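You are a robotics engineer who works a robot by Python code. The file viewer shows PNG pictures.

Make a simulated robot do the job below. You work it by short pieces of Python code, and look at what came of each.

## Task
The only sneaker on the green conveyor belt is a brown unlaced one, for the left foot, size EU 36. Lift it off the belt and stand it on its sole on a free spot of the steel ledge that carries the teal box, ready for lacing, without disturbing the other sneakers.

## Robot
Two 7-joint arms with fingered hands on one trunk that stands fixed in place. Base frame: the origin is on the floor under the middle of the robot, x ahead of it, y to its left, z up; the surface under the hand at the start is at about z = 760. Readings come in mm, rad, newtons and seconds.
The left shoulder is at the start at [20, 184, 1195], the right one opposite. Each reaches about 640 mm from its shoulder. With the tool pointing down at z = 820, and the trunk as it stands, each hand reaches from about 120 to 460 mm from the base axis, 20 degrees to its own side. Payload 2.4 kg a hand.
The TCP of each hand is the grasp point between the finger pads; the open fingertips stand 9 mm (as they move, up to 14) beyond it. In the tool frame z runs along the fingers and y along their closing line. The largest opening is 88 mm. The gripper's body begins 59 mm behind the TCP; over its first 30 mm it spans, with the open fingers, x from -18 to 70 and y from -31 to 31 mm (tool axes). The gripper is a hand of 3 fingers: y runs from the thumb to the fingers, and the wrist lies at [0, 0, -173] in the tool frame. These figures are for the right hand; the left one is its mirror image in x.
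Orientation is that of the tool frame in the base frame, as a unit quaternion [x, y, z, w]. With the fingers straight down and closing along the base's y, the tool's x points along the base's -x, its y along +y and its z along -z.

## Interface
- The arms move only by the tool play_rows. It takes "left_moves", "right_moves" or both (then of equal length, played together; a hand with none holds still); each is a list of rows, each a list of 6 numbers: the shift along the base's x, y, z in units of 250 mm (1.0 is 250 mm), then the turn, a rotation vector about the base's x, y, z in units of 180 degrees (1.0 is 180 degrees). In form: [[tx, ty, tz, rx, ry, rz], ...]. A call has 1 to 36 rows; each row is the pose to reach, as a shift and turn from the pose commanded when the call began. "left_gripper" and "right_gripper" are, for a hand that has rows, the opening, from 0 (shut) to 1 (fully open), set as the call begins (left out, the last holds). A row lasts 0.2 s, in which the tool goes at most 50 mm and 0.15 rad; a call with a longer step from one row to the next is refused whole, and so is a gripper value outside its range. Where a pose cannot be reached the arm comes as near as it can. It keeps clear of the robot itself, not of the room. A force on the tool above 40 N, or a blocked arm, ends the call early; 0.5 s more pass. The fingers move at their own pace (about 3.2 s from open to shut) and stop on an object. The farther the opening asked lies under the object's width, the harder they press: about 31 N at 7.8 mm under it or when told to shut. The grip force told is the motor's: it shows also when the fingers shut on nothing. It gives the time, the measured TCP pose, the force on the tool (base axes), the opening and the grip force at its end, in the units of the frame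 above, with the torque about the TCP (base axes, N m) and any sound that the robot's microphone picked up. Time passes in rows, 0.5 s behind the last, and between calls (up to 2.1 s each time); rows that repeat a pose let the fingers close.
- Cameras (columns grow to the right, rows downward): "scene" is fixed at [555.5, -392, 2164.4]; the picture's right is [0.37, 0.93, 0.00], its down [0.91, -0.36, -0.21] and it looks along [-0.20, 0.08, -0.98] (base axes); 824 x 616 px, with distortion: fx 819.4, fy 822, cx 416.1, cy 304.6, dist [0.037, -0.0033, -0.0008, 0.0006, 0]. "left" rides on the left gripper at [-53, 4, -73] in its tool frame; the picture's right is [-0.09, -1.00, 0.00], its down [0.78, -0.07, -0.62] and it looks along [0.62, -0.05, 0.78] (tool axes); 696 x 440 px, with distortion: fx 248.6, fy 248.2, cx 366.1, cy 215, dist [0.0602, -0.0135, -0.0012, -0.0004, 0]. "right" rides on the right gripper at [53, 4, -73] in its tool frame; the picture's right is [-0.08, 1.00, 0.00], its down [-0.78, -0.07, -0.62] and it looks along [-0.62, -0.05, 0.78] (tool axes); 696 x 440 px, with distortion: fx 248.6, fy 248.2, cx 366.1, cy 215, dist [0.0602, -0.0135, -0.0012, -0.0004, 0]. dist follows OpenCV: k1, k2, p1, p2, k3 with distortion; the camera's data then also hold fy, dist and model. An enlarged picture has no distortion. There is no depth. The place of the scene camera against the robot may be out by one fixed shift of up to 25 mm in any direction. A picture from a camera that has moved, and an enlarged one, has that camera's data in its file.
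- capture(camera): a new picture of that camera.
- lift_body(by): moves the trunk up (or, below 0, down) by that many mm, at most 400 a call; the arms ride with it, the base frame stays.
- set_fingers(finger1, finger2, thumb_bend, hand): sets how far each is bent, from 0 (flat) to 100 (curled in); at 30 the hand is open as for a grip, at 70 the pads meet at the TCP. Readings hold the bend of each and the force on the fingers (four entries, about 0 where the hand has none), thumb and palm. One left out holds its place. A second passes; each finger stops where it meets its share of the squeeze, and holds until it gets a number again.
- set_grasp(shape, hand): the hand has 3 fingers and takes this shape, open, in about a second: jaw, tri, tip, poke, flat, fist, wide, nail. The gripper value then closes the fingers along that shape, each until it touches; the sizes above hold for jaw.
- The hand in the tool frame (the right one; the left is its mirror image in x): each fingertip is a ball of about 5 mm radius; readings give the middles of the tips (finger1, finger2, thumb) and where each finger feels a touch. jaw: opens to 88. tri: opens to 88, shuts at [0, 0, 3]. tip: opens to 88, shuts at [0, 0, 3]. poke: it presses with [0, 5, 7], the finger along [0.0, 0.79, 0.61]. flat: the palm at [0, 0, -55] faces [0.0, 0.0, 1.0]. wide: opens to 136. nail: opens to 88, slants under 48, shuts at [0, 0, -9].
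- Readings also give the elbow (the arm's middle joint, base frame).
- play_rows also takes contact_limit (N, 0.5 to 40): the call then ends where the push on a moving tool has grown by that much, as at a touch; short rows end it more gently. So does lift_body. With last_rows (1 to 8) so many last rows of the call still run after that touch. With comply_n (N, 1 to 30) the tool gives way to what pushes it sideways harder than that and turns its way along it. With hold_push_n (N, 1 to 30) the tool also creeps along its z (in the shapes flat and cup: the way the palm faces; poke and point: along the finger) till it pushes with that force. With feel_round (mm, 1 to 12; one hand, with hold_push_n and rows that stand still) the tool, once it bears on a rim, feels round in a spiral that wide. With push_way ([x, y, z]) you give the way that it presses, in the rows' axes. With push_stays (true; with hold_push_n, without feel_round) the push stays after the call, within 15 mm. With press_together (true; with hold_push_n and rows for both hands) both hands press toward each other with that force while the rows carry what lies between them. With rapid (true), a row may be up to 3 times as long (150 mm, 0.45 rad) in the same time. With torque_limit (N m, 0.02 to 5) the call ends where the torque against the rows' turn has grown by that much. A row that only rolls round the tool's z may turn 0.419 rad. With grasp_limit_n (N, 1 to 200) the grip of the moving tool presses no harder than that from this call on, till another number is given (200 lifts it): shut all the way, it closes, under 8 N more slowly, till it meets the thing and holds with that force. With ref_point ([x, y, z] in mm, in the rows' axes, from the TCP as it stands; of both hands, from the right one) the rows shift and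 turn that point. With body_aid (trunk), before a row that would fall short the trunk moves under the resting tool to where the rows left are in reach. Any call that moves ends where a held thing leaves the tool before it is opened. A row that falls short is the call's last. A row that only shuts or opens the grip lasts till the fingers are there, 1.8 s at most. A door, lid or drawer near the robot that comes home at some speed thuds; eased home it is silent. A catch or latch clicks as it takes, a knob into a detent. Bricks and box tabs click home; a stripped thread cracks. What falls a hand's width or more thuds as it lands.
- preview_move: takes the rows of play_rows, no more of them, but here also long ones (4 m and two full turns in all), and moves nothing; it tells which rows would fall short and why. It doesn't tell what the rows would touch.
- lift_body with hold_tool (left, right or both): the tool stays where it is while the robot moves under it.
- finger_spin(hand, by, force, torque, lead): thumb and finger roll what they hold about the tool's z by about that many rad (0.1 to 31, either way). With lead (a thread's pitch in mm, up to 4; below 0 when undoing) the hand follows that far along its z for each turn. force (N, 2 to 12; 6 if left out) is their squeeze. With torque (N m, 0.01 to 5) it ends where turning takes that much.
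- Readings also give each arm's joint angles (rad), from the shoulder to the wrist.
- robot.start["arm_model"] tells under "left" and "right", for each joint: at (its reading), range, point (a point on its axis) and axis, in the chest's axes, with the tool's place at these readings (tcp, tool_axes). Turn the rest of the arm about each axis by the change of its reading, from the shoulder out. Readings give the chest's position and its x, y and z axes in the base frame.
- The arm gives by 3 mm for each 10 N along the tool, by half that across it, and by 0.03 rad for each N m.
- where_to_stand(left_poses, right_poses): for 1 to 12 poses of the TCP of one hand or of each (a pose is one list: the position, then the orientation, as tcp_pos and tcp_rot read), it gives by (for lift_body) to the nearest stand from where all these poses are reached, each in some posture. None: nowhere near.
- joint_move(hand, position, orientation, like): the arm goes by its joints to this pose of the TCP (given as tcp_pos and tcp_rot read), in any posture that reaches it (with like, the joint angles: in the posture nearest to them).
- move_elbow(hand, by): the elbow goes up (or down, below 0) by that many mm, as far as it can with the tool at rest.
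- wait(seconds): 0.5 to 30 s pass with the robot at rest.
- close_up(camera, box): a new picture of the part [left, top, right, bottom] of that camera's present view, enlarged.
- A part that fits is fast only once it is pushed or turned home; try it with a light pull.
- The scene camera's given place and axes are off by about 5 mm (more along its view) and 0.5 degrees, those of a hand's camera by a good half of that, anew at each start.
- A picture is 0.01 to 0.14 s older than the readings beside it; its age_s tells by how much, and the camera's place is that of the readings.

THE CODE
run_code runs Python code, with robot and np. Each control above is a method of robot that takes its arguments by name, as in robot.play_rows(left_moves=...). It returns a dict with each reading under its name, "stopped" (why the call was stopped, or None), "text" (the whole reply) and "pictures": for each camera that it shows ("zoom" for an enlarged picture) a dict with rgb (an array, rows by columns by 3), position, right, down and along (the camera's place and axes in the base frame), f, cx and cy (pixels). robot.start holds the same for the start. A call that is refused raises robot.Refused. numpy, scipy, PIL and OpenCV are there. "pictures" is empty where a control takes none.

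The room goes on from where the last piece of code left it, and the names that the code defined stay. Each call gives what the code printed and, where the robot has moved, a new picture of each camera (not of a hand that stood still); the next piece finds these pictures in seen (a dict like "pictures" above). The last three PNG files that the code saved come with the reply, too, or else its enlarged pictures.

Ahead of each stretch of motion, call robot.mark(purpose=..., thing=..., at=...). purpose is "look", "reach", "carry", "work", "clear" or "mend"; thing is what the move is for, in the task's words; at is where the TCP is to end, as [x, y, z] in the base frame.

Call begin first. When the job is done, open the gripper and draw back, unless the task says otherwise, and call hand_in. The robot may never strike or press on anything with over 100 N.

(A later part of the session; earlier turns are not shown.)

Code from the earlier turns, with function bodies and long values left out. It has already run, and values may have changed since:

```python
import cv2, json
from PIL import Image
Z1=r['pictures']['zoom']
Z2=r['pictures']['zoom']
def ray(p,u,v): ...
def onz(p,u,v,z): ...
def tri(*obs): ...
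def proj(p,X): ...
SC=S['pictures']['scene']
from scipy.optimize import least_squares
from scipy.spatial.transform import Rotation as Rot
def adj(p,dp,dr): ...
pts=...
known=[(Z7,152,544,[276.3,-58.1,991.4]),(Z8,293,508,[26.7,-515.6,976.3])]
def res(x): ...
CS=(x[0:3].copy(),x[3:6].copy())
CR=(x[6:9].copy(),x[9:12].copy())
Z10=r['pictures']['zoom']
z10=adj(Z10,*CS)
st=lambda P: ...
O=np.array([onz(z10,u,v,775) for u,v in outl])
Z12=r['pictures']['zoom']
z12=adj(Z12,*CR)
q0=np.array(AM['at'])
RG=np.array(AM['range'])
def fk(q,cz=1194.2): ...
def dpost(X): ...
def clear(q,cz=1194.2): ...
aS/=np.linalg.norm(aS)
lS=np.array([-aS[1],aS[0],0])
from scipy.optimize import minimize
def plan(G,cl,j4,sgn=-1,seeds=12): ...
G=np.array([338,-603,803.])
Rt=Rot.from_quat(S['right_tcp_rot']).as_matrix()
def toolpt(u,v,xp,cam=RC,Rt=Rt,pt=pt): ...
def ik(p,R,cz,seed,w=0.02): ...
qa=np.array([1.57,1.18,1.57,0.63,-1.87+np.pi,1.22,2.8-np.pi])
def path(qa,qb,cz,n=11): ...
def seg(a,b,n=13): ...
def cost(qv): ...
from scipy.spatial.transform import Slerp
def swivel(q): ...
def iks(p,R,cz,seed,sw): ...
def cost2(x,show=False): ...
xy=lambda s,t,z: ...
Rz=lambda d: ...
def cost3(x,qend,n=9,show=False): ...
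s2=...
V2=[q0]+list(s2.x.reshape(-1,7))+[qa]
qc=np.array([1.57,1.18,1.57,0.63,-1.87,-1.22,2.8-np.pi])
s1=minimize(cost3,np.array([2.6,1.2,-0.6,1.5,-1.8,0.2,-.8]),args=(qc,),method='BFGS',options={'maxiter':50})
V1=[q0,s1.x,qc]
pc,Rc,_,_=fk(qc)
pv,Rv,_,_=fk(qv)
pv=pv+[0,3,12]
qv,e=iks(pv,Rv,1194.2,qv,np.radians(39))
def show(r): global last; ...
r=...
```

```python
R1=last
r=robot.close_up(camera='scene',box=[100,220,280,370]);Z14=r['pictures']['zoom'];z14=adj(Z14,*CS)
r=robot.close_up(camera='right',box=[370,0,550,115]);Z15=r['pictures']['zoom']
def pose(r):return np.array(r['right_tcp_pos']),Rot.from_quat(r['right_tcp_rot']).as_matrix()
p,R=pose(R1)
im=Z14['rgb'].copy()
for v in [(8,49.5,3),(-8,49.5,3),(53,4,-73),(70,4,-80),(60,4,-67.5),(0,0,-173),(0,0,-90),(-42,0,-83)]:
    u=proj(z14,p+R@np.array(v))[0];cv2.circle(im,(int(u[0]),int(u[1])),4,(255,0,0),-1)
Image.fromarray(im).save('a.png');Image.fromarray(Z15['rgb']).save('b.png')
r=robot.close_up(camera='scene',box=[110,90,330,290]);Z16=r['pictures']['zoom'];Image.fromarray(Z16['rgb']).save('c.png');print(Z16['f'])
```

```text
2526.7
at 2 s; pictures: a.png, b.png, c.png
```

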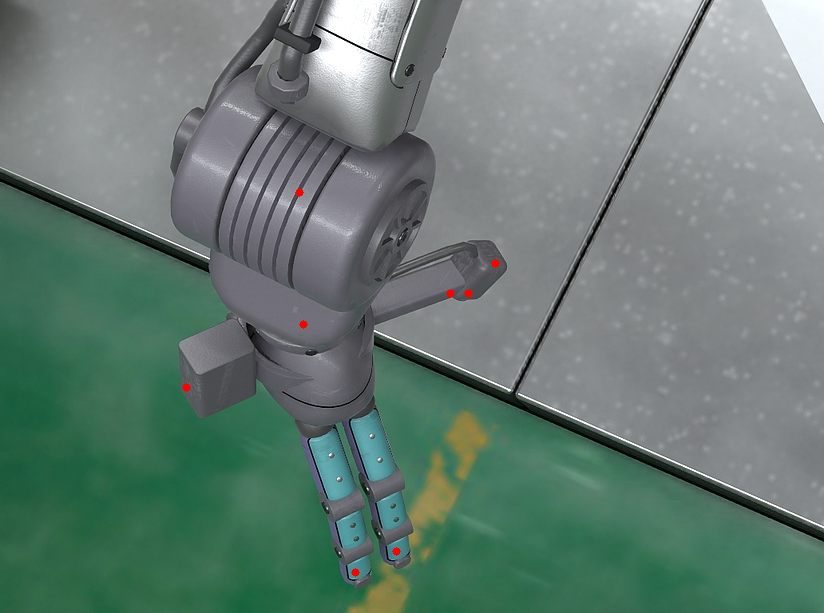

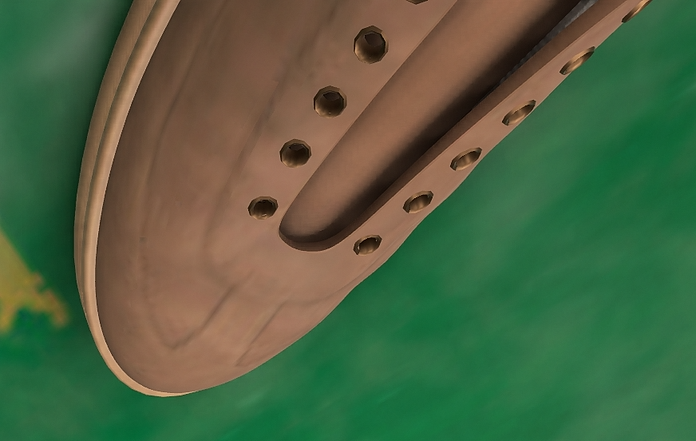

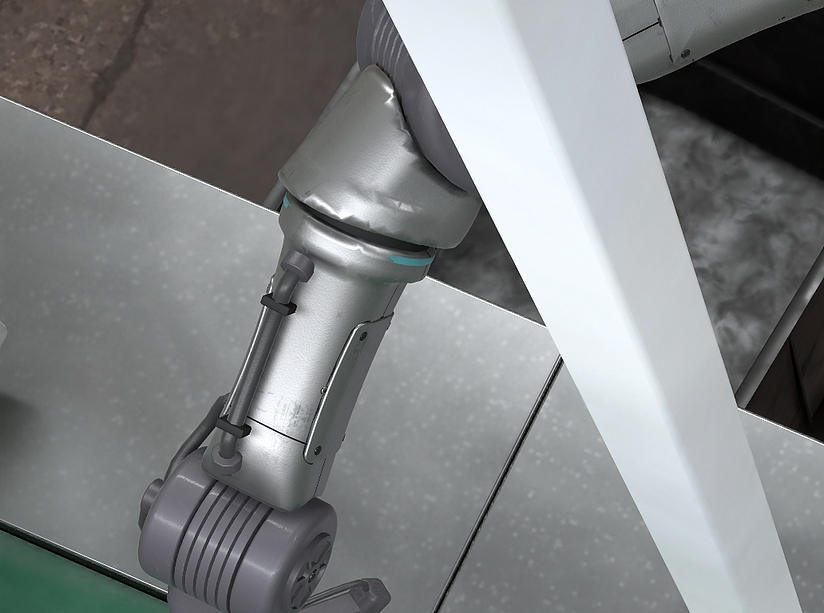

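```python
CRt=(Rt.T@CR[0],Rt.T@CR[1])
def adjr(pic,r):
    p,R=pose(r);return adj(pic,R@CRt[0],R@CRt[1])
z15=adjr(Z15,R1)
for a,b,c in [((218,274),(262,207),None),((256,259),(295,153),None),((290,247),(330,101),(141,250)),((323,236),(370,44),(174,262)),((232,371),(367,245),None),((271,369),(418,201),None),((305,365),(465,158),None),((341,360),(518,113),None),((376,354),(577,61),None)]:
    print(tri((z10,*a),(z15,*b)), tri((z12,*c),(z15,*b)) if c else '')
print('belt',tri((z10,30,243),(z15,62,320)))
def clear(q,cz=1194.2):
    p,R,P,A=fk(q,cz);l=np.linspace(0,1,21)[:,None]
    up=(dpost(P[1]+A[2]*l*215)-45).min()
    el=(dpost(P[3]+A[3]*(l-.5)*60)-44).min()
    fo=(dpost(P[5]-A[4]*l*200)-np.interp(l[:,0]*200,[0,110,140,160,200],[28,26,32,45,48])).min()
    wr=(dpost(P[5]+A[5]*(l-.5)*36)-33).min()
    ha=(dpost(np.array([p+R@np.array(v) for v in [(0,0,-120),(0,0,-70),(40,4,-80),(0,28,-10),(0,-28,-10),(-25,0,-100)]]))-33).min()
    return np.array([up,el,fo,wr,ha])
# collar rim by epipolar matching
C0=np.array([336.7,-605.4,0]);sh=lambda X:np.array([(X-C0)@aS,(X-C0)@lS,X[2]])
def dense(c,n=30):
    c=np.array(c,float);return np.vstack([np.linspace(a,b,n) for a,b in zip(c[:-1],c[1:])])
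near12=dense([(297,294),(340,278),(380,266),(410,264),(440,273),(470,291),(500,308),(535,332),(560,354),(572,372)])
far12=dense([(310,373),(350,366),(390,358),(430,360),(470,371),(510,377),(550,381),(572,378)])
RIM=[]
for pts_,cur in (([(455,187),(500,168),(550,158),(600,157),(650,157),(690,160),(725,180),(750,210)],near12),([(480,350),(540,353),(600,344),(650,327),(690,300),(725,265),(748,235)],far12)):
    for a in pts_:
        X,e=min((tri((z10,*a),(z12,*b)) for b in cur),key=lambda t:t[1][0]);RIM.append(X);print(sh(X),e)
print(np.array([sh(o) for o in O]).T)
```

```text
(array([ 306. , -682.1,  805.9]), [2.0, 2.0]) 
(array([ 306.6, -668.3,  810.4]), [2.1, 2.1]) 
(array([ 307.6, -656.1,  814.6]), [2.0, 2.0]) (array([ 304.3, -654.4,  819.2]), [2.4, 2.4])
(array([ 308.8, -644.3,  818.9]), [2.1, 2.1]) (array([ 305.3, -642.2,  824. ]), [2.0, 2.0])
(array([ 336.8, -687.7,  806.3]), [1.9, 1.9]) 
(array([ 341.4, -674.8,  810.6]), [2.0, 2.0]) 
(array([ 344.7, -663.3,  814.6]), [2.2, 2.2]) 
(array([ 348. , -651.5,  819.5]), [1.9, 1.9]) 
(array([ 350.9, -639.7,  824.4]), [1.9, 1.9]) 
belt (array([ 272.1, -738. ,  775.2]), [7.9, 7.9])
[ -0.2 -25.7 833.1] [0.1, 0.1]
[-14.1 -29.8 828.7] [0.1, 0.1]
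[-29.5 -30.8 823.9] [0.0, 0.0]
[-45.2 -28.2 824.3] [0.0, 0.0]
[-61.8 -24.4 831.1] [0.1, 0.1]
[-74.8 -20.4 836.5] [0.1, 0.1]
[-85.2 -11.8 839.4] [0.0, 0.0]
[-91.5  -1.1 839.9] [0.0, 0.0]
[ -1.1  26.2 832.8] [0.0, 0.0]
[-18.1  29.8 826.2] [0.1, 0.1]
[-36.7  30.1 823.3] [0.0, 0.0]
[-53.5  28.  826.9] [0.1, 0.1]
[-67.8  22.4 831.7] [0.1, 0.1]
[-81.   14.2 837. ] [0.0, 0.0]
[-89.9   6.6 840.4] [0.0, 0.0]
[[152.4 146.9 131.7 111.   87.5  64.3  41.6  22.3 -38.  -54.5 -95.1 -95.6
  -90.5 -77.6 -57.3 -27.3   6.   32.8  59.3  85.2 110.7 132.4 145.5 151.4]
 [ -5.7 -19.6 -31.7 -39.2 -42.9 -43.4 -39.3 -35.1 -38.9 -37.9  -2.1   9.7
   21.3  30.5  33.7  36.2  39.6  44.5  47.2  45.4  40.1  30.6  16.8   5.9]
 [775.  775.  775.  775.  775.  775.  775.  775.  775.  775.  775.  775.
  775.  775.  775.  775.  775.  775.  775.  775.  775.  775.  775.  775. ]]
at 2 s; pictures: none, as the robot has not moved
```

```python
RIMd=dense(RIM[:8]+RIM[8:][::-1],8)
HOUS=np.array([(x_,y_,z_) for y_ in(-4,4,12) for x_,z_ in [(20,-75),(35,-76),(47,-77),(53,-72),(60,-67),(65,-73),(71,-80)]],float)
def hclear(p,R):
    X=p+HOUS@R.T;D=X[:,None]-RIMd[None];D[...,2]=np.maximum(D[...,2],0);return np.linalg.norm(D,axis=2).min()-3
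def plan2(G,cl,j4,hc,cz):
    f=lambda q:10*(1-fk(q)[1][:,1]@lS)
    cons=[{'type':'eq','fun':lambda q:(fk(q,cz)[0]-G)/100},{'type':'ineq','fun':lambda q:(clear(q)-cl)/100},{'type':'ineq','fun':lambda q:(hclear(*fk(q,cz)[:2])-hc)/100}]
    s=minimize(f,qc,method='SLSQP',constraints=cons,bounds=[(a+.15,b-.15) if i!=3 else (j4,2.4) for i,(a,b) in enumerate(RG)],options={'maxiter':80})
    p,R,P,A=fk(s.x,cz)
    print(sh(G),cl,j4,cz,s.success,'mis',round(np.degrees(np.arccos(1-s.fun/10)),1),np.round(s.x,2).tolist(),'W',P[5],'y in shoe',np.round([R[:,1]@aS,R[2,1]],2).tolist(),'beta',round(np.degrees(np.arcsin(R[:,2]@aS))),clear(s.x)[1:3],'h',round(hclear(p,R),1))
    return s.x
for a_ in(-10,0,8):
  for z_ in (806,812):
    for cz in(965,995):
        plan2(C0+a_*aS+2*lS+[0,0,z_],27,.52,7,cz)
```

```text
[-10.   2. 806.] 27 0.52 965 True mis 15.5 [1.57, 1.2, 1.57, 0.65, -1.78, -1.2, -0.34] W [ 305.8 -534.8  964.1] y in shoe [-0.07, 0.26] beta 18 [43.7 27. ] h 7.0
[-10.   2. 806.] 27 0.52 995 True mis 15.9 [1.4, 1.19, 1.7, 0.64, -1.8, -1.13, -0.34] W [ 304.6 -534.8  963.9] y in shoe [-0.08, 0.26] beta 18 [42.3 27. ] h 7.0
[-10.   2. 812.] 27 0.52 965 True mis 14.3 [1.58, 1.23, 1.57, 0.76, -1.9, -1.22, -0.26] W [ 311.7 -521.7  965.7] y in shoe [-0.1, 0.23] beta 23 [49.2 27. ] h 7.0
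[-10.   2. 812.] 27 0.52 995 True mis 14.6 [1.4, 1.22, 1.71, 0.76, -1.93, -1.16, -0.24] W [ 310.8 -521.6  965.4] y in shoe [-0.1, 0.23] beta 23 [47.9 27. ] h 7.0
[ -0.   2. 806.] 27 0.52 965 True mis 16.8 [1.56, 1.18, 1.57, 0.56, -1.74, -1.17, -0.44] W [ 299.8 -544.5  963.2] y in shoe [-0.1, 0.27] beta 18 [39.5 27. ] h 7.0
[ -0.   2. 806.] 27 0.52 995 True mis 17.3 [1.4, 1.17, 1.7, 0.55, -1.75, -1.09, -0.43] W [ 298.5 -544.5  962.8] y in shoe [-0.09, 0.28] beta 18 [38.2 27. ] h 7.0
[ -0.   2. 812.] 27 0.52 965 True mis 15.3 [1.58, 1.2, 1.56, 0.66, -1.86, -1.19, -0.35] W [ 306.5 -533.4  965.9] y in shoe [-0.11, 0.24] beta 22 [44.4 27. ] h 7.0
[ -0.   2. 812.] 27 0.52 995 True mis 15.6 [1.41, 1.2, 1.7, 0.66, -1.88, -1.12, -0.33] W [ 305.5 -533.2  965.6] y in shoe [-0.11, 0.25] beta 22 [43.1 27. ] h 7.0
[  8.   2. 806.] 27 0.52 965 True mis 17.9 [1.5, 1.17, 1.71, 0.52, -1.81, -1.16, -0.51] W [ 295.9 -549.4  961.4] y in shoe [-0.13, 0.28] beta 19 [36.7 27.6] h 7.0
[  8.   2. 806.] 27 0.52 995 True mis 18.5 [1.42, 1.17, 1.63, 0.52, -1.7, -1.05, -0.49] W [ 293.9 -549.3  960.8] y in shoe [-0.12, 0.29] beta 18 [36.5 28.5] h 7.0
[  8.   2. 812.] 27 0.52 965 True mis 16.0 [1.57, 1.19, 1.57, 0.61, -1.85, -1.16, -0.36] W [ 303.4 -539.   964.5] y in shoe [-0.1, 0.26] beta 23 [42.1 27. ] h 7.0
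[  8.   2. 812.] 27 0.52 995 True mis 16.4 [1.4, 1.19, 1.7, 0.61, -1.87, -1.09, -0.35] W [ 302.2 -539.   964.2] y in shoe [-0.09, 0.27] beta 23 [40.6 27. ] h 7.0
at 2 s; pictures: none, as the robot has not moved
```

```python
G=C0+0*aS+2*lS+[0,0,810]
qg=plan2(G,28,.52,7,995)
qn=np.array(last['right_joint angles']);cz=last['chest position'][2]
cl=[round(clear(q).min()) for q in seg(qn,qg,16)];print(cl)
assert min(cl)>=26
pg,Rg,_,_=fk(qg,cz);print(pg)
r=robot.joint_move(hand='right',position=pg.tolist(),orientation=Rot.from_matrix(Rg).as_quat().tolist(),like=qg.tolist());show(r);R2=r
r=robot.close_up(camera='right',box=[230,0,450,140]);Z17=r['pictures']['zoom']
r=robot.close_up(camera='scene',box=[140,270,400,470]);Z18=r['pictures']['zoom']
```

```text
[ -0.   2. 810.] 28 0.52 995 True mis 16.3 [1.4, 1.2, 1.7, 0.64, -1.84, -1.11, -0.36] W [ 302.9 -536.8  964.7] y in shoe [-0.11, 0.26] beta 21 [42.7 28. ] h 7.0
[93, 87, 80, 74, 69, 63, 57, 50, 44, 39, 35, 32, 29, 28, 27, 28]
[ 338.7 -605.8 1009.3]
stopped None t 5.4 tcp [339.3, -606.8, 1009.2] [0.732, 0.641, -0.055, 0.225] 
 q [1.452, 1.197, 1.59, 0.634, -1.778, -1.086, -0.36] chest [1.0, 0.3, 1195.1] fk [ 338.8 -605.6 1009.4] swivel 86 clear [ 76.9  40.8  27.8  83.5 108.5] 
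 F [0.1, 1.0, 0.3] M [-0.02, 0.02, 0.01] w 87.9 gf 0.0 [0.0, 0.0, 0.1, 0.0, 0.1, 0.0] [[8.0, 49.6, 4.2], [-7.7, 49.2, 3.7], [0.0, -50.0, 3.4]] left [276.0, -8.3, 993.8]
at 5 s; pictures: scene, right, 024_zoom.png, 025_zoom.png
```

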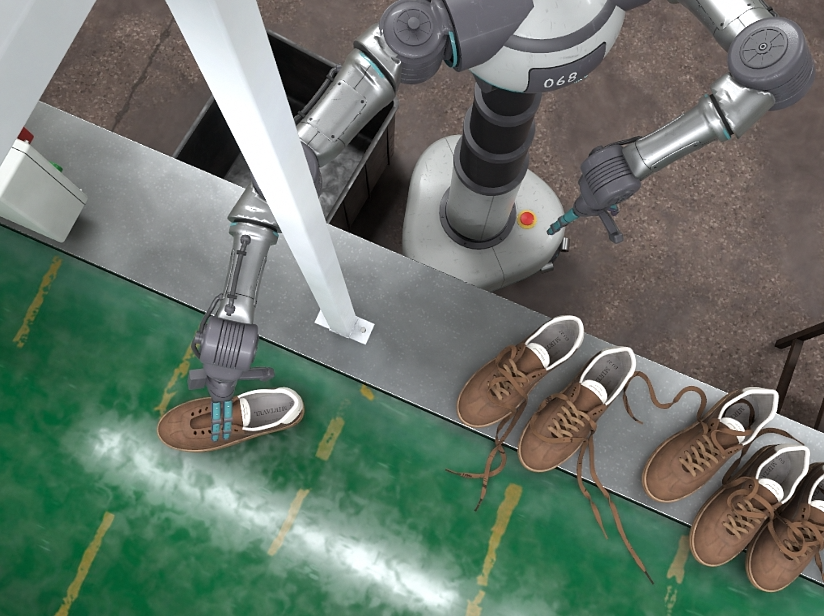

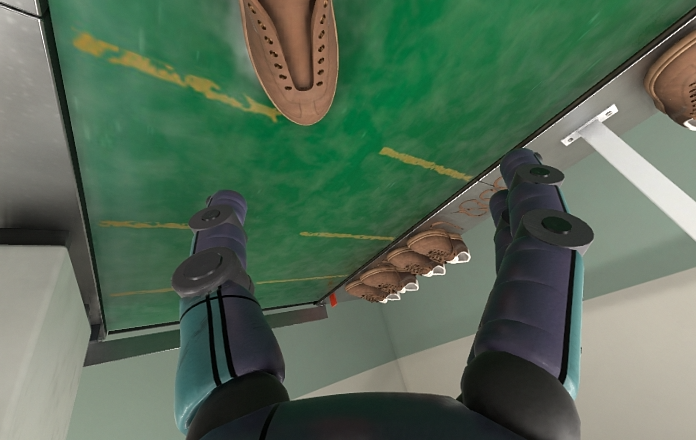

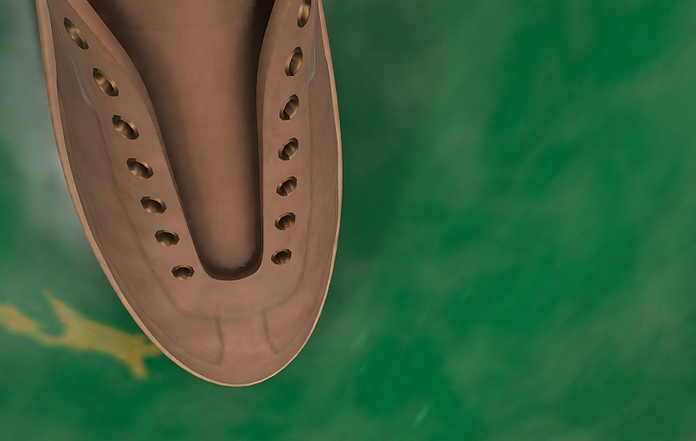

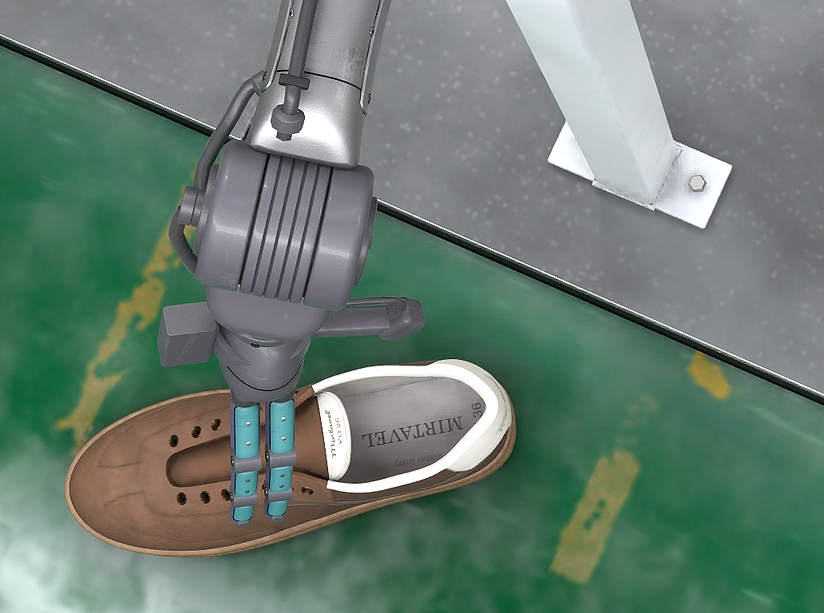

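```python
RS={0:Rt,1:pose(R1)[1],2:pose(R2)[1]}
P2={n:[(c if c!='r' else 0,p,u,v) for c,p,u,v in o] for n,o in pts.items()}
sN=[(218,274),(256,259),(290,247),(323,236),(357,225),(389,213),(418,197)];sF=[(232,371),(271,369),(305,365),(341,360),(376,354),(410,354),(443,359)]
hN=[(182,272),(167,238),(153,205),(140,168),(125,127),(105,82),(77,33)];hF=[(282,257),(286,221),(287,186),(288,148),(290,107),(294,62),(304,12)]
vN=[(262,207),(295,153),(330,101),(370,44)];vF=[(367,245),(418,201),(465,158),(518,113),(577,61)]
oN={2:(141,250),3:(174,262),4:(206,274),5:(236,281),6:(266,279)}
for i in range(7):
    P2[f'N{i}']=[('s',Z10,*sN[i]),(2,Z17,*hN[i])]+([(1,Z15,*vN[i])] if i<4 else [])+([(0,Z12,*oN[i])] if i in oN else [])
    P2[f'F{i}']=[('s',Z10,*sF[i]),(2,Z17,*hF[i])]+([(1,Z15,*vF[i])] if i<5 else [])
P2['cfN']=[('s',Z1,404,219),(0,Z2,288,306)];P2['cfF']=[('s',Z1,422,338),(0,Z2,298,371)];P2['heel']=[('s',Z1,622,240),(0,Z2,506,374)]
p1,r1=pose(R1);p2,r2=pose(R2)
kn=known+[(Z14,356,571,p1+r1@[-7.7,49.2,3.7]),(Z14,397,553,p1+r1@[8,49.6,4.2]),(Z18,242,513,p2+r2@[-7.7,49.2,3.7]),(Z18,276,509,p2+r2@[8,49.6,4.2])]
def bundle(P2):
    nm=list(P2);X0=np.array([tri(*[o[1:] for o in P2[n]])[0] for n in nm])
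    def res(x):
        c={'s':(x[0:3],x[3:6]),'l':(x[12:15],x[15:18])}
        for k,R in RS.items():c[k]=(R@x[6:9],R@x[9:12])
        X=x[18:].reshape(-1,3);r=[]
        for n,P in zip(nm,X):
            for cam,p,u,v in P2[n]:
                r+=list((proj(adj(p,*c[cam]),P)[0]-[u,v])/max(1.2,.6*p['f']/np.linalg.norm(P-p['position'])))
        for p,u,v,P in kn: r+=list((proj(adj(p,*c['s']),P)[0]-[u,v])/(p['f']/1200*1.))
        r+=list(x[0:3]/15)+list(x[3:6]/0.007)+list(x[6:9]/2.5)+list(x[9:12]/0.005)+list(x[12:15]/2.5)+list(x[15:18]/0.005)
        r+=list((X[1:4,2]-X[0,2])/0.3)+[(X[5,2]-X[6,2])/0.3,(X[0,2]-X[5,2]-4)/1.5]
        return np.array(r)
    sol=least_squares(res,np.r_[np.zeros(18),X0.ravel()],x_scale='jac');x=sol.x
    print(sol.cost,len(sol.fun),x[0:3],np.degrees(x[3:6]),x[6:9],np.degrees(x[9:12]))
    return x,dict(zip(nm,x[18:].reshape(-1,3)))
x,W=bundle(P2)
for n in W:print(n,W[n],sh(W[n]) if n[0] in'NFh' or n[:2]=='cf' else st(W[n]))
CS=(x[0:3].copy(),x[3:6].copy());CRt=(x[6:9].copy(),x[9:12].copy())
d=np.array([0,0,810-p2[2]])
for n,v in dict(thumb_in=(0,-44,3),f1_in=(8,44,3),f2_in=(-8,44,3),f1_mid=(8,38,-18),f2_mid=(-8,38,-18),f2_mid2=(-8,35,-26),palm=(18,-20,-59),hous=(60,4,-67)).items():print(n,sh(p2+d+r2@np.array(v)))
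```

```text
15.875782341388252 161 [-5.9  3.   4.8] [ 0.2  0.  -0.1] [-5.  -0.   1.1] [ 0.1 -0.3  0.1]
c1 [ 226.1 -446.   767.9] [-155.5  475.2  767.9]
c2 [ 198.7 -418.7  767.9] [-155.6  436.5  767.9]
c3 [ 267.1 -350.3  767.9] [-58.8 436.6 767.9]
c4 [ 294.9 -377.4  768. ] [-58.4 475.4 768. ]
bolt [ 270.1 -371.7  772.2] [-71.8 453.8 772.2]
seamn [ -10.3 -440.1  763.7] [-318.4  303.9  763.7]
seamb [ 151.3 -602.   763.7] [-318.7  532.7  763.7]
N0 [ 306.  -682.1  812.4] [ 81.2 -15.2 812.4]
F0 [ 336.6 -688.   812.3] [ 81.   16.  812.3]
N1 [ 306.7 -668.6  816.5] [ 67.8 -17.1 816.5]
F1 [ 341.2 -675.3  816.4] [ 67.6  18.1 816.4]
N2 [ 307.7 -656.9  820.3] [ 56.1 -18.5 820.3]
F2 [ 344.6 -664.   820. ] [ 55.9  19.2 820. ]
N3 [ 309.1 -645.   824.5] [ 44.3 -19.3 824.5]
F3 [ 347.8 -652.5  824.5] [ 44.   20.1 824.5]
N4 [ 310.6 -633.4  828.8] [ 32.5 -20.1 828.8]
F4 [ 350.9 -640.9  829.2] [ 32.1  20.9 829.2]
N5 [ 311.1 -622.4  831.7] [ 21.6 -21.8 831.7]
F5 [ 354.9 -630.6  832.2] [ 21.1  22.8 832.2]
N6 [ 310.1 -612.   832.2] [ 11.7 -24.8 832.2]
F6 [ 360.2 -621.6  832.7] [ 11.3  26.2 832.7]
cfN [ 311.4 -600.1  837.1] [ -0.3 -25.8 837.1]
cfF [ 362.6 -609.3  837.4] [ -1.2  26.1 837.4]
heel [ 356.1 -514.4  846.7] [-93.    1.3 846.7]
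thumb_in [  6.8 -38.5 795.9]
f1_in [-10.4  45.8 815.8]
f2_in [  4.4  46.  821.7]
f1_mid [-17.1  34.1 833. ]
f2_mid [ -2.3  34.3 838.9]
f2_mid2 [ -4.8  29.1 845.2]
palm [-34.4 -33.2 850.9]
hous [-78.9 -12.8 848.7]
at 5 s; pictures: none, as the robot has not moved
```

```python
r=robot.lift_body(by=-148);show(r);R3=r
r=robot.close_up(camera='right',box=[170,0,560,250]);Z19=r['pictures']['zoom']
r=robot.close_up(camera='scene',box=[170,220,430,470]);Z20=r['pictures']['zoom']
```

```text
stopped None t 7.8 tcp [339.3, -606.1, 861.6] [0.734, 0.639, -0.054, 0.224] 
 q [1.456, 1.199, 1.587, 0.639, -1.782, -1.089, -0.347] chest [0.5, 0.9, 1047.2] fk [ 338.6 -605.6  862.3] swivel 86 clear [ 77.2  41.2  28.1  83.3 108.7] 
 F [0.2, 0.7, 0.3] M [0.0, -0.02, -0.01] w 87.9 gf 0.1 [0.0, 0.0, 0.0, 0.0, 0.1, 0.1] [[8.0, 49.6, 4.2], [-7.7, 49.2, 3.7], [0.0, -50.0, 3.4]] left [274.9, -8.0, 847.3]
at 8 s; pictures: scene, right, left, 028_zoom.png, 029_zoom.png
```

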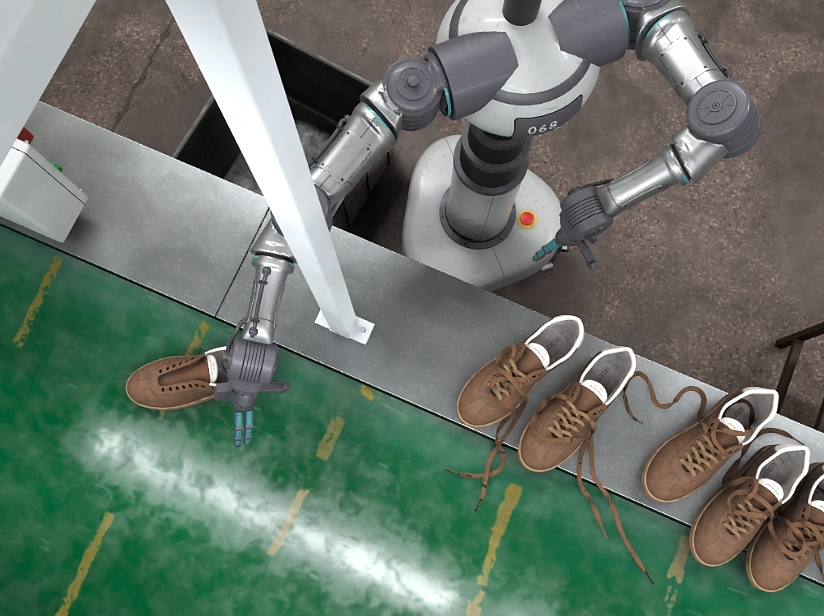

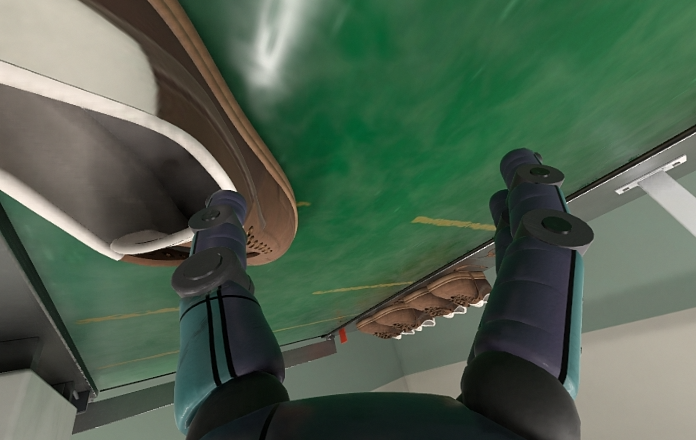

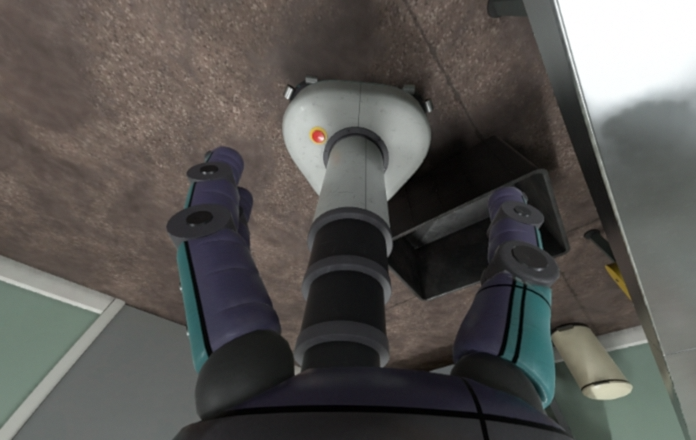

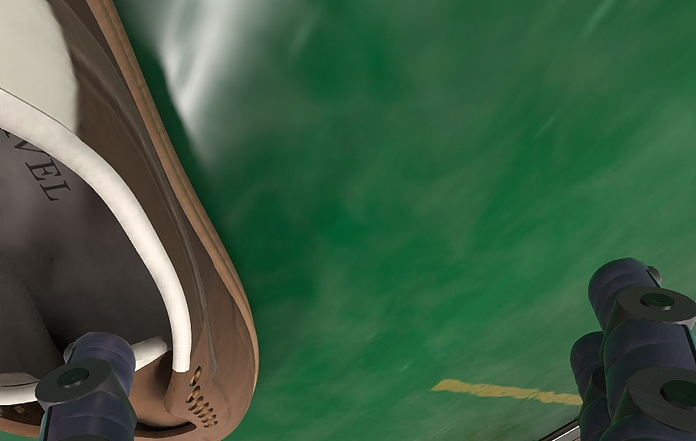

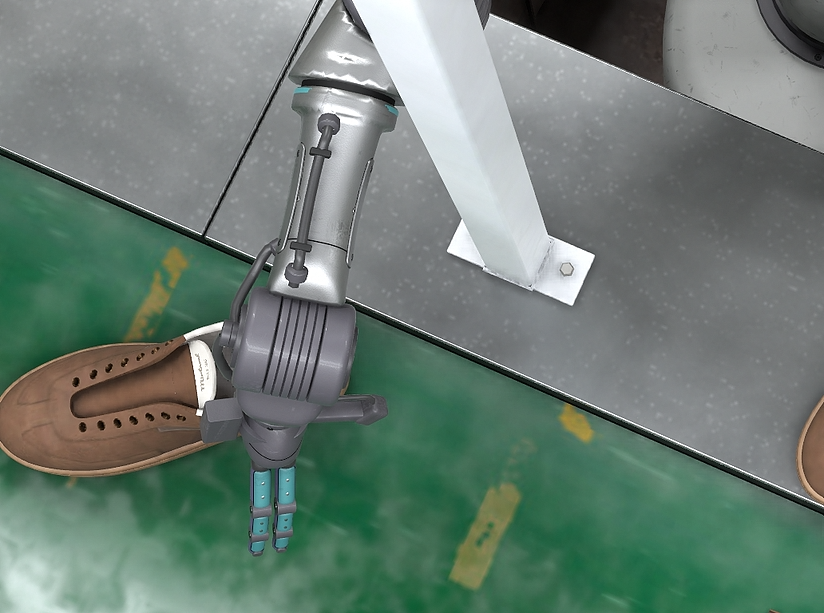

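```python
print(R3['text'])
r=robot.capture(camera='scene');print(r['text']);S3=r['pictures']['scene']
print(np.abs(S3['rgb'].astype(int)-seen['scene']['rgb'].astype(int))[340:420,120:230].mean())
r=robot.close_up(camera='scene',box=[115,325,295,455]);Z21=r['pictures']['zoom'];z21=adj(Z21,*CS)
r=robot.close_up(camera='right',box=[0,60,340,280]);Z22=r['pictures']['zoom'];z22=adjr(Z22,R3)
Image.fromarray(np.clip(np.abs(S3['rgb'].astype(int)-SC['rgb'].astype(int))*3,0,255).astype('uint8')).save('d.png')
Image.fromarray(Z21['rgb']).save('a.png');Image.fromarray(Z22['rgb']).save('b.png')
```

```text
time: 7.8
left_tcp_pos: [274.9, -8.0, 847.3]
left_tcp_rot: [-0.001, 1.0, 0.0, 0.0]
left_wrist_force: [0.1, -0.4, 0.1]
left_moment: [-0.01, -0.01, 0.02]
left_grip_width: 87.9
left_finger_force: 0.1
left_shape: jaw
left_bend: [30.0, 30.0, 30.0]
left_finger forces: [0.0, 0.1, 0.0, 0.0, 0.0, 0.0]
left_fingertips: [[-8.0, 49.3, 3.1], [8.6, 48.7, 2.9], [-0.7, -50.0, 2.8]]
left_joint angles: [1.963, 0.099, 1.051, 1.84, 1.871, 1.033, -0.017]
left_elbow: [247.9, 183.1, 1127.3]
right_tcp_pos: [339.3, -606.1, 861.6]
right_tcp_rot: [0.734, 0.639, -0.054, 0.224]
right_wrist_force: [0.2, 0.7, 0.3]
right_moment: [0.0, -0.02, -0.01]
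right_grip_width: 87.9
right_finger_force: 0.1
right_shape: jaw
right_bend: [30.0, 30.0, 30.0]
right_finger forces: [0.0, 0.0, 0.0, 0.0, 0.1, 0.1]
right_fingertips: [[8.0, 49.6, 4.2], [-7.7, 49.2, 3.7], [0.0, -50.0, 3.4]]
right_joint angles: [1.456, 1.199, 1.587, 0.639, -1.782, -1.089, -0.347]
right_elbow: [130.4, -397.5, 1033.5]
trunk travel left (down, up): [-260.0, 570.0]
chest position: [0.5, 0.9, 1047.2]
chest axes: [[1.0, 0.0, -0.0002], [0.0, 1.0, 0.0002], [0.0002, -0.0002, 1.0]]
taken
0.8314393939393939
at 8 s; pictures: d.png, a.png, b.png
```

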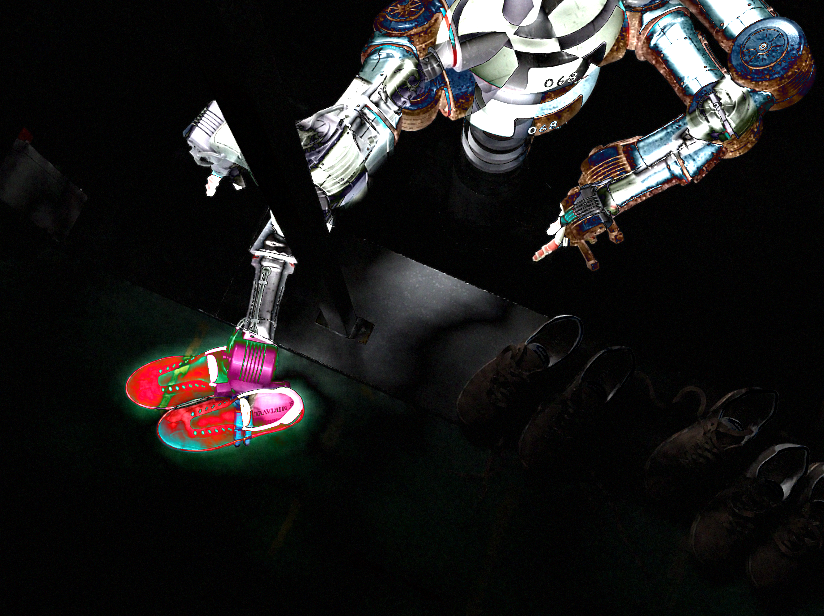

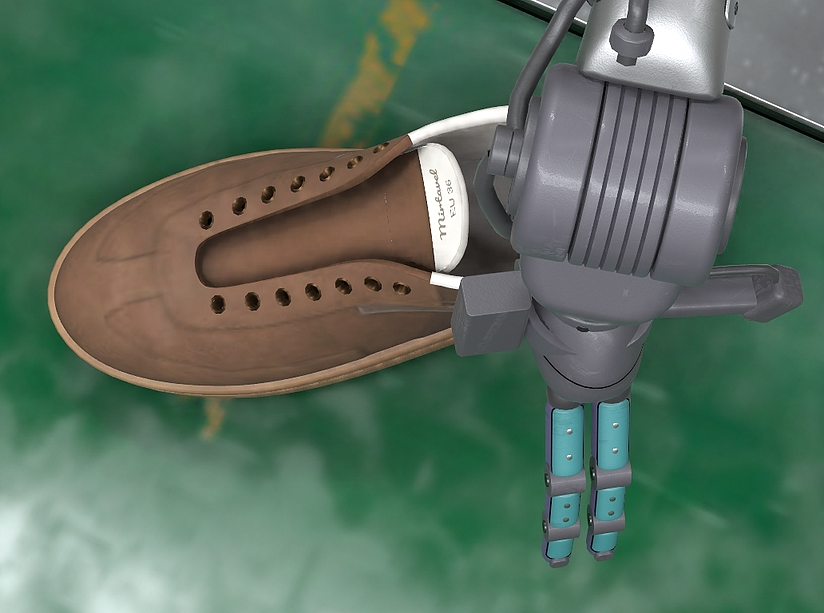

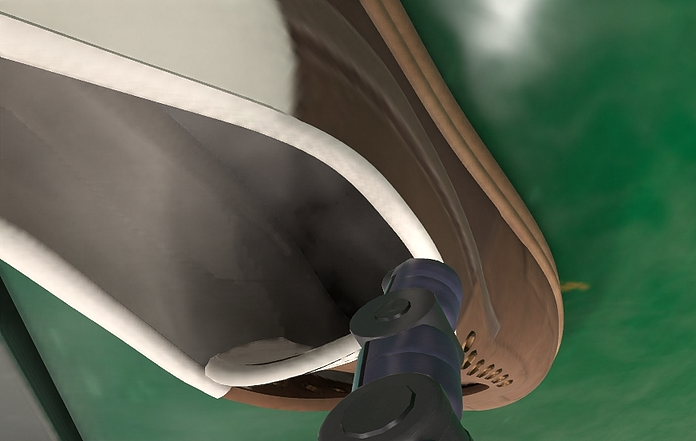

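```python
nN=[(206,219),(239,206),(268,194),(298,183),(328,173),(356,161),(381,147)];nF=[(218,304),(252,301),(283,297),(313,292),(343,286),(372,284),(401,288)]
obs={f'N{i}':nN[i] for i in range(7)}|{f'F{i}':nF[i] for i in range(7)}|{'cfN':(411,139),'cfF':(432,277)}
A_=np.array([W[n] for n in obs]);B_=np.array([onz(z21,*obs[n],W[n][2]) for n in obs])
f=lambda x:((A_-C0)@Rz(x[2]).T+C0+[x[0],x[1],0]-B_)[:,:2].ravel()
s=least_squares(f,np.zeros(3));print(s.x,np.abs(s.fun).max());MV=s.x
z19=adjr(Z19,R3)
print('cfN',tri((z21,411,139),(z22,224,392)),'cfF',tri((z21,432,277),(z19,181,371)),B_[-2:])
print('F6',tri((z21,401,288),(z22,469,340)),B_[13])
print('tips in hand cam',proj(adjr(seen['right'],R3),[pose(R3)[0]+pose(R3)[1]@np.array(v) for v in R3['right_fingertips']]))
print('thumb',pose(R3)[0]+pose(R3)[1]@np.array([0,-50,3.4]))
```

```text
[-87.3 -27.1   0.6] 0.8100603338564838
cfN (array([ 224.2, -627.8,  834.7]), [0.0, 0.0]) cfF (array([ 281.1, -640.2,  828.2]), [8.8, 8.8]) [[ 224.8 -627.3  837.1]
 [ 274.5 -636.   837.4]]
F6 (array([ 272.7, -649. ,  829.4]), [0.2, 0.2]) [ 273.2 -648.3  832.7]
tips in hand cam [[519.6 157.1]
 [505.7 198.2]
 [230.3 200.8]]
thumb [ 291.9 -603.3  845.6]
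at 8 s; pictures: none, as the robot has not moved
```

```python
C0old=C0.copy();C0=C0old+[MV[0]-.3,MV[1]-.3,0];aS=Rz(MV[2])@aS;lS=Rz(MV[2])@lS
RIMd=(RIMd-C0old)@Rz(MV[2]).T+C0+[0,0,1.5]
for a_ in (0,6):
  for z_ in (808,812):
    for cz in(995,1020): plan2(C0+a_*aS+1*lS+[0,0,z_],50,.58,7,cz)
def rows_to(p0,R0,poses):
    return [list((p-p0)/250)+list(Rot.from_matrix(R@R0.T).as_rotvec()/np.pi) for p,R in poses]
```

```text
[ -0.   1. 808.] 50 0.58 995 True mis 0.8 [1.5, 1.29, 1.5, 0.58, -1.79, -1.29, -0.47] W [ 259.2 -570.9  969.3] y in shoe [-0.0, 0.01] beta 21 [60.4 59.2] h 7.0
[ -0.   1. 808.] 50 0.58 1020 True mis 1.7 [1.39, 1.29, 1.51, 0.58, -1.72, -1.2, -0.45] W [ 256.5 -570.1  969.2] y in shoe [-0.01, 0.03] beta 21 [58.1 59.6] h 7.0
code16:11: RuntimeWarning: invalid value encountered in arccos
  print(sh(G),cl,j4,cz,s.success,'mis',round(np.degrees(np.arccos(1-s.fun/10)),1),np.round(s.x,2).tolist(),'W',P[5],'y in shoe',np.round([R[:,1]@aS,R[2,1]],2).tolist(),'beta',round(np.degrees(np.arcsin(R[:,2]@aS))),clear(s.x)[1:3],'h',round(hclear(p,R),1))
[ -0.   1. 812.] 50 0.58 995 True mis nan [1.51, 1.29, 1.5, 0.6, -1.83, -1.3, -0.45] W [ 262.2 -568.3  972.1] y in shoe [-0.0, -0.0] beta 22 [61.  58.2] h 9.0
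[ -0.   1. 812.] 50 0.58 1020 True mis nan [1.41, 1.28, 1.5, 0.6, -1.78, -1.22, -0.41] W [ 262.7 -565.6  971. ] y in shoe [0.0, -0.0] beta 23 [56.4 56.1] h 7.5
[  6.   1. 808.] 50 0.58 995 True mis 1.2 [1.49, 1.3, 1.51, 0.58, -1.81, -1.26, -0.47] W [ 257.8 -571.7  967.3] y in shoe [-0.01, 0.02] beta 23 [61.1 60.2] h 7.0
[  6.   1. 808.] 50 0.58 1020 True mis 2.2 [1.38, 1.29, 1.51, 0.58, -1.75, -1.17, -0.44] W [ 255.1 -570.7  967. ] y in shoe [-0.01, 0.04] beta 23 [58.6 60.5] h 7.0
[  6.   1. 812.] 50 0.58 995 True mis nan [1.51, 1.29, 1.49, 0.59, -1.85, -1.28, -0.44] W [ 262.1 -568.8  969.7] y in shoe [-0.0, -0.0] beta 24 [59.6 57.5] h 8.0
[  6.   1. 812.] 50 0.58 1020 True mis 0.2 [1.41, 1.28, 1.48, 0.58, -1.79, -1.19, -0.41] W [ 261.8 -566.8  968.9] y in shoe [-0.0, 0.0] beta 25 [54.7 55.5] h 7.0
at 8 s; pictures: none, as the robot has not moved
```

```python
G=C0+4*aS+1*lS+[0,0,812]
qg=plan2(G,50,.62,8,998);_,Rg,_,_=fk(qg)
pn,Rn=pose(last);pt_=np.r_[G[:2],862]
sl=Slerp([0,1],Rot.from_matrix([Rn,Rg]));sm=lambda l:l*l*(3-2*l)
N=6;poses=[(pn+(pt_-pn)*sm(l)+[0,0,7*np.sin(np.pi*l)],sl(sm(min(1,l*1.2))).as_matrix()) for l in np.arange(1,N+1)/N]
for p,R in poses:print(sh(p+R@[0,-50,3]),sh(p+R@[8,50,3]))
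rows=rows_to(pn,Rn,poses)
pv_=robot.preview_move(right_moves=rows);print(pv_['text'])
if pv_['text'].startswith('every row'):
    robot.mark(purpose='reach',thing='brown unlaced sneaker at its new place on the belt',at=G.round().tolist())
    r=robot.play_rows(right_moves=rows);show(r);R4=r;CMD=(pt_,Rg)
    r=robot.close_up(camera='scene',box=[115,325,295,455]);Z23=r['pictures']['zoom']
```

```text
[  4.   1. 812.] 50 0.62 998 True mis 0.5 [1.5, 1.3, 1.5, 0.62, -1.84, -1.27, -0.43] W [ 260.8 -567.8  970.3] y in shoe [-0.0, 0.01] beta 24 [63.1 60.2] h 8.0
[-34.   29.9 850.7] [-50.2 126.8 871.2]
[-26.4  13.7 856.4] [-40.3 112.  870.6]
[-16.4  -7.1 861.2] [-27.5  92.4 867.8]
[ -6.3 -27.4 863.5] [-15.   72.5 863.7]
[  1.9 -42.8 862.3] [ -5.7  57.2 859.9]
[  5.4 -49.  858.9] [ -2.3  51.  856.4]
every row is in reach
right fingertips at the last pose, as now bent (base frame): [[298.0, -640.0, 855.0], [295.0, -654.0, 862.0], [199.0, -629.0, 859.0]]
stopped None t 9.7 tcp [248.2, -636.9, 862.2] [0.753, 0.624, -0.158, 0.137] 
 q [1.52, 1.325, 1.47, 0.66, -1.841, -1.276, -0.407] chest [0.3, 0.8, 1047.1] fk [ 248.3 -636.2  862.9] swivel 82 clear [101.8  67.5  63.5  96.1 111. ] 
 F [0.3, 0.2, 0.8] M [0.01, 0.05, 0.02] w 87.9 gf 0.0 [0.0, 0.1, 0.0, 0.1, 0.0, 0.0] [[8.0, 49.6, 4.2], [-7.7, 49.2, 3.7], [0.0, -50.0, 3.4]] left [274.9, -8.0, 846.8]
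at 10 s; pictures: scene, right, 036_zoom.png
```

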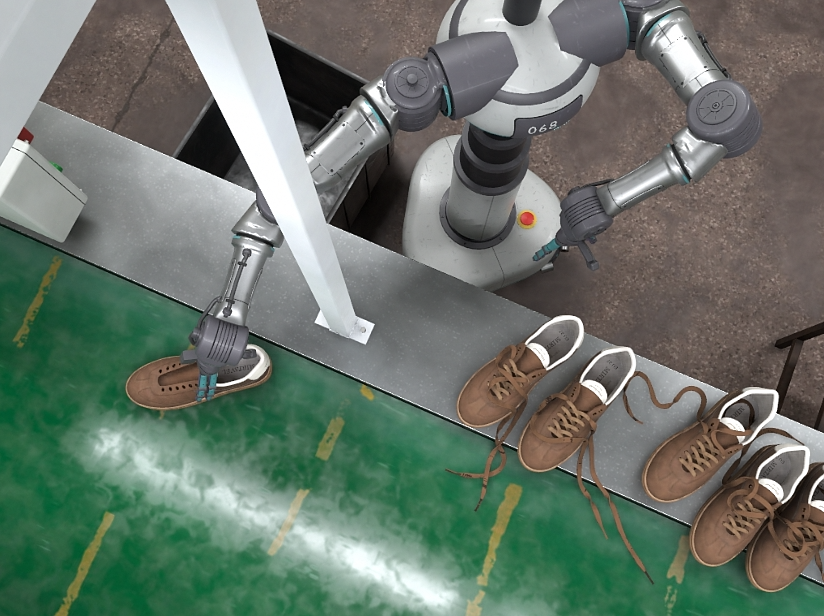

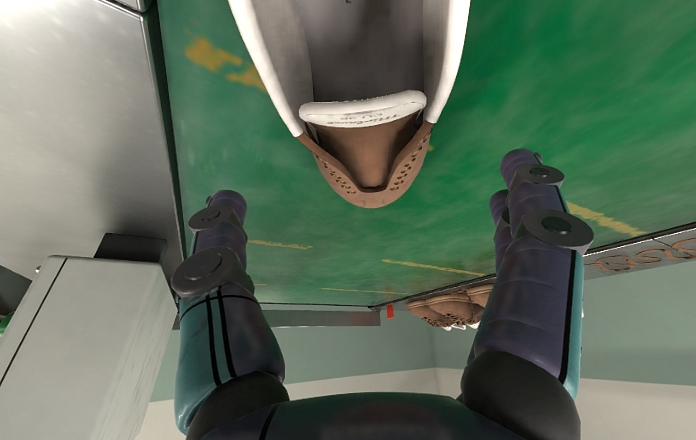

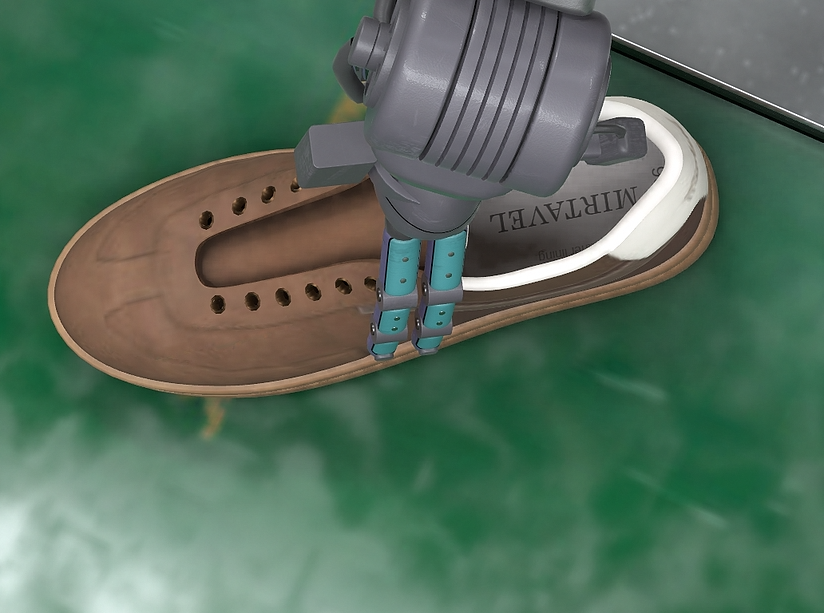

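```python
hc=adjr(seen['right'],R4)
a,b=sh(onz(hc,297,135,835)),sh(onz(hc,430,122,835));print(a,b,sh(pose(R4)[0]))
assert abs((a[1]+b[1])/2)<3
r=robot.lift_body(by=-50,contact_limit=6);show(r);R5=r
r=robot.close_up(camera='scene',box=[115,325,295,455]);Z24=r['pictures']['zoom']
```

```text
[  0.9 -24.4 835. ] [  0.4  26.1 835. ] [  4.2  -0.1 862.2]
stopped None t 13.4 tcp [249.8, -637.9, 811.6] [0.753, 0.624, -0.158, 0.137] 
 q [1.489, 1.321, 1.51, 0.651, -1.852, -1.276, -0.414] chest [0.5, 0.2, 998.2] fk [ 248.2 -636.5  812.2] swivel 83 clear [101.1  67.   62.9  96.5 111.3] 
 F [0.0, 0.3, 0.8] M [-0.03, 0.03, 0.0] w 87.9 gf 0.2 [0.1, 0.1, 0.0, 0.0, 0.1, 0.1] [[8.0, 49.6, 4.2], [-7.7, 49.2, 3.7], [0.0, -50.0, 3.4]] left [275.6, -8.0, 796.9]
at 13 s; pictures: scene, right, left, 039_zoom.png
```

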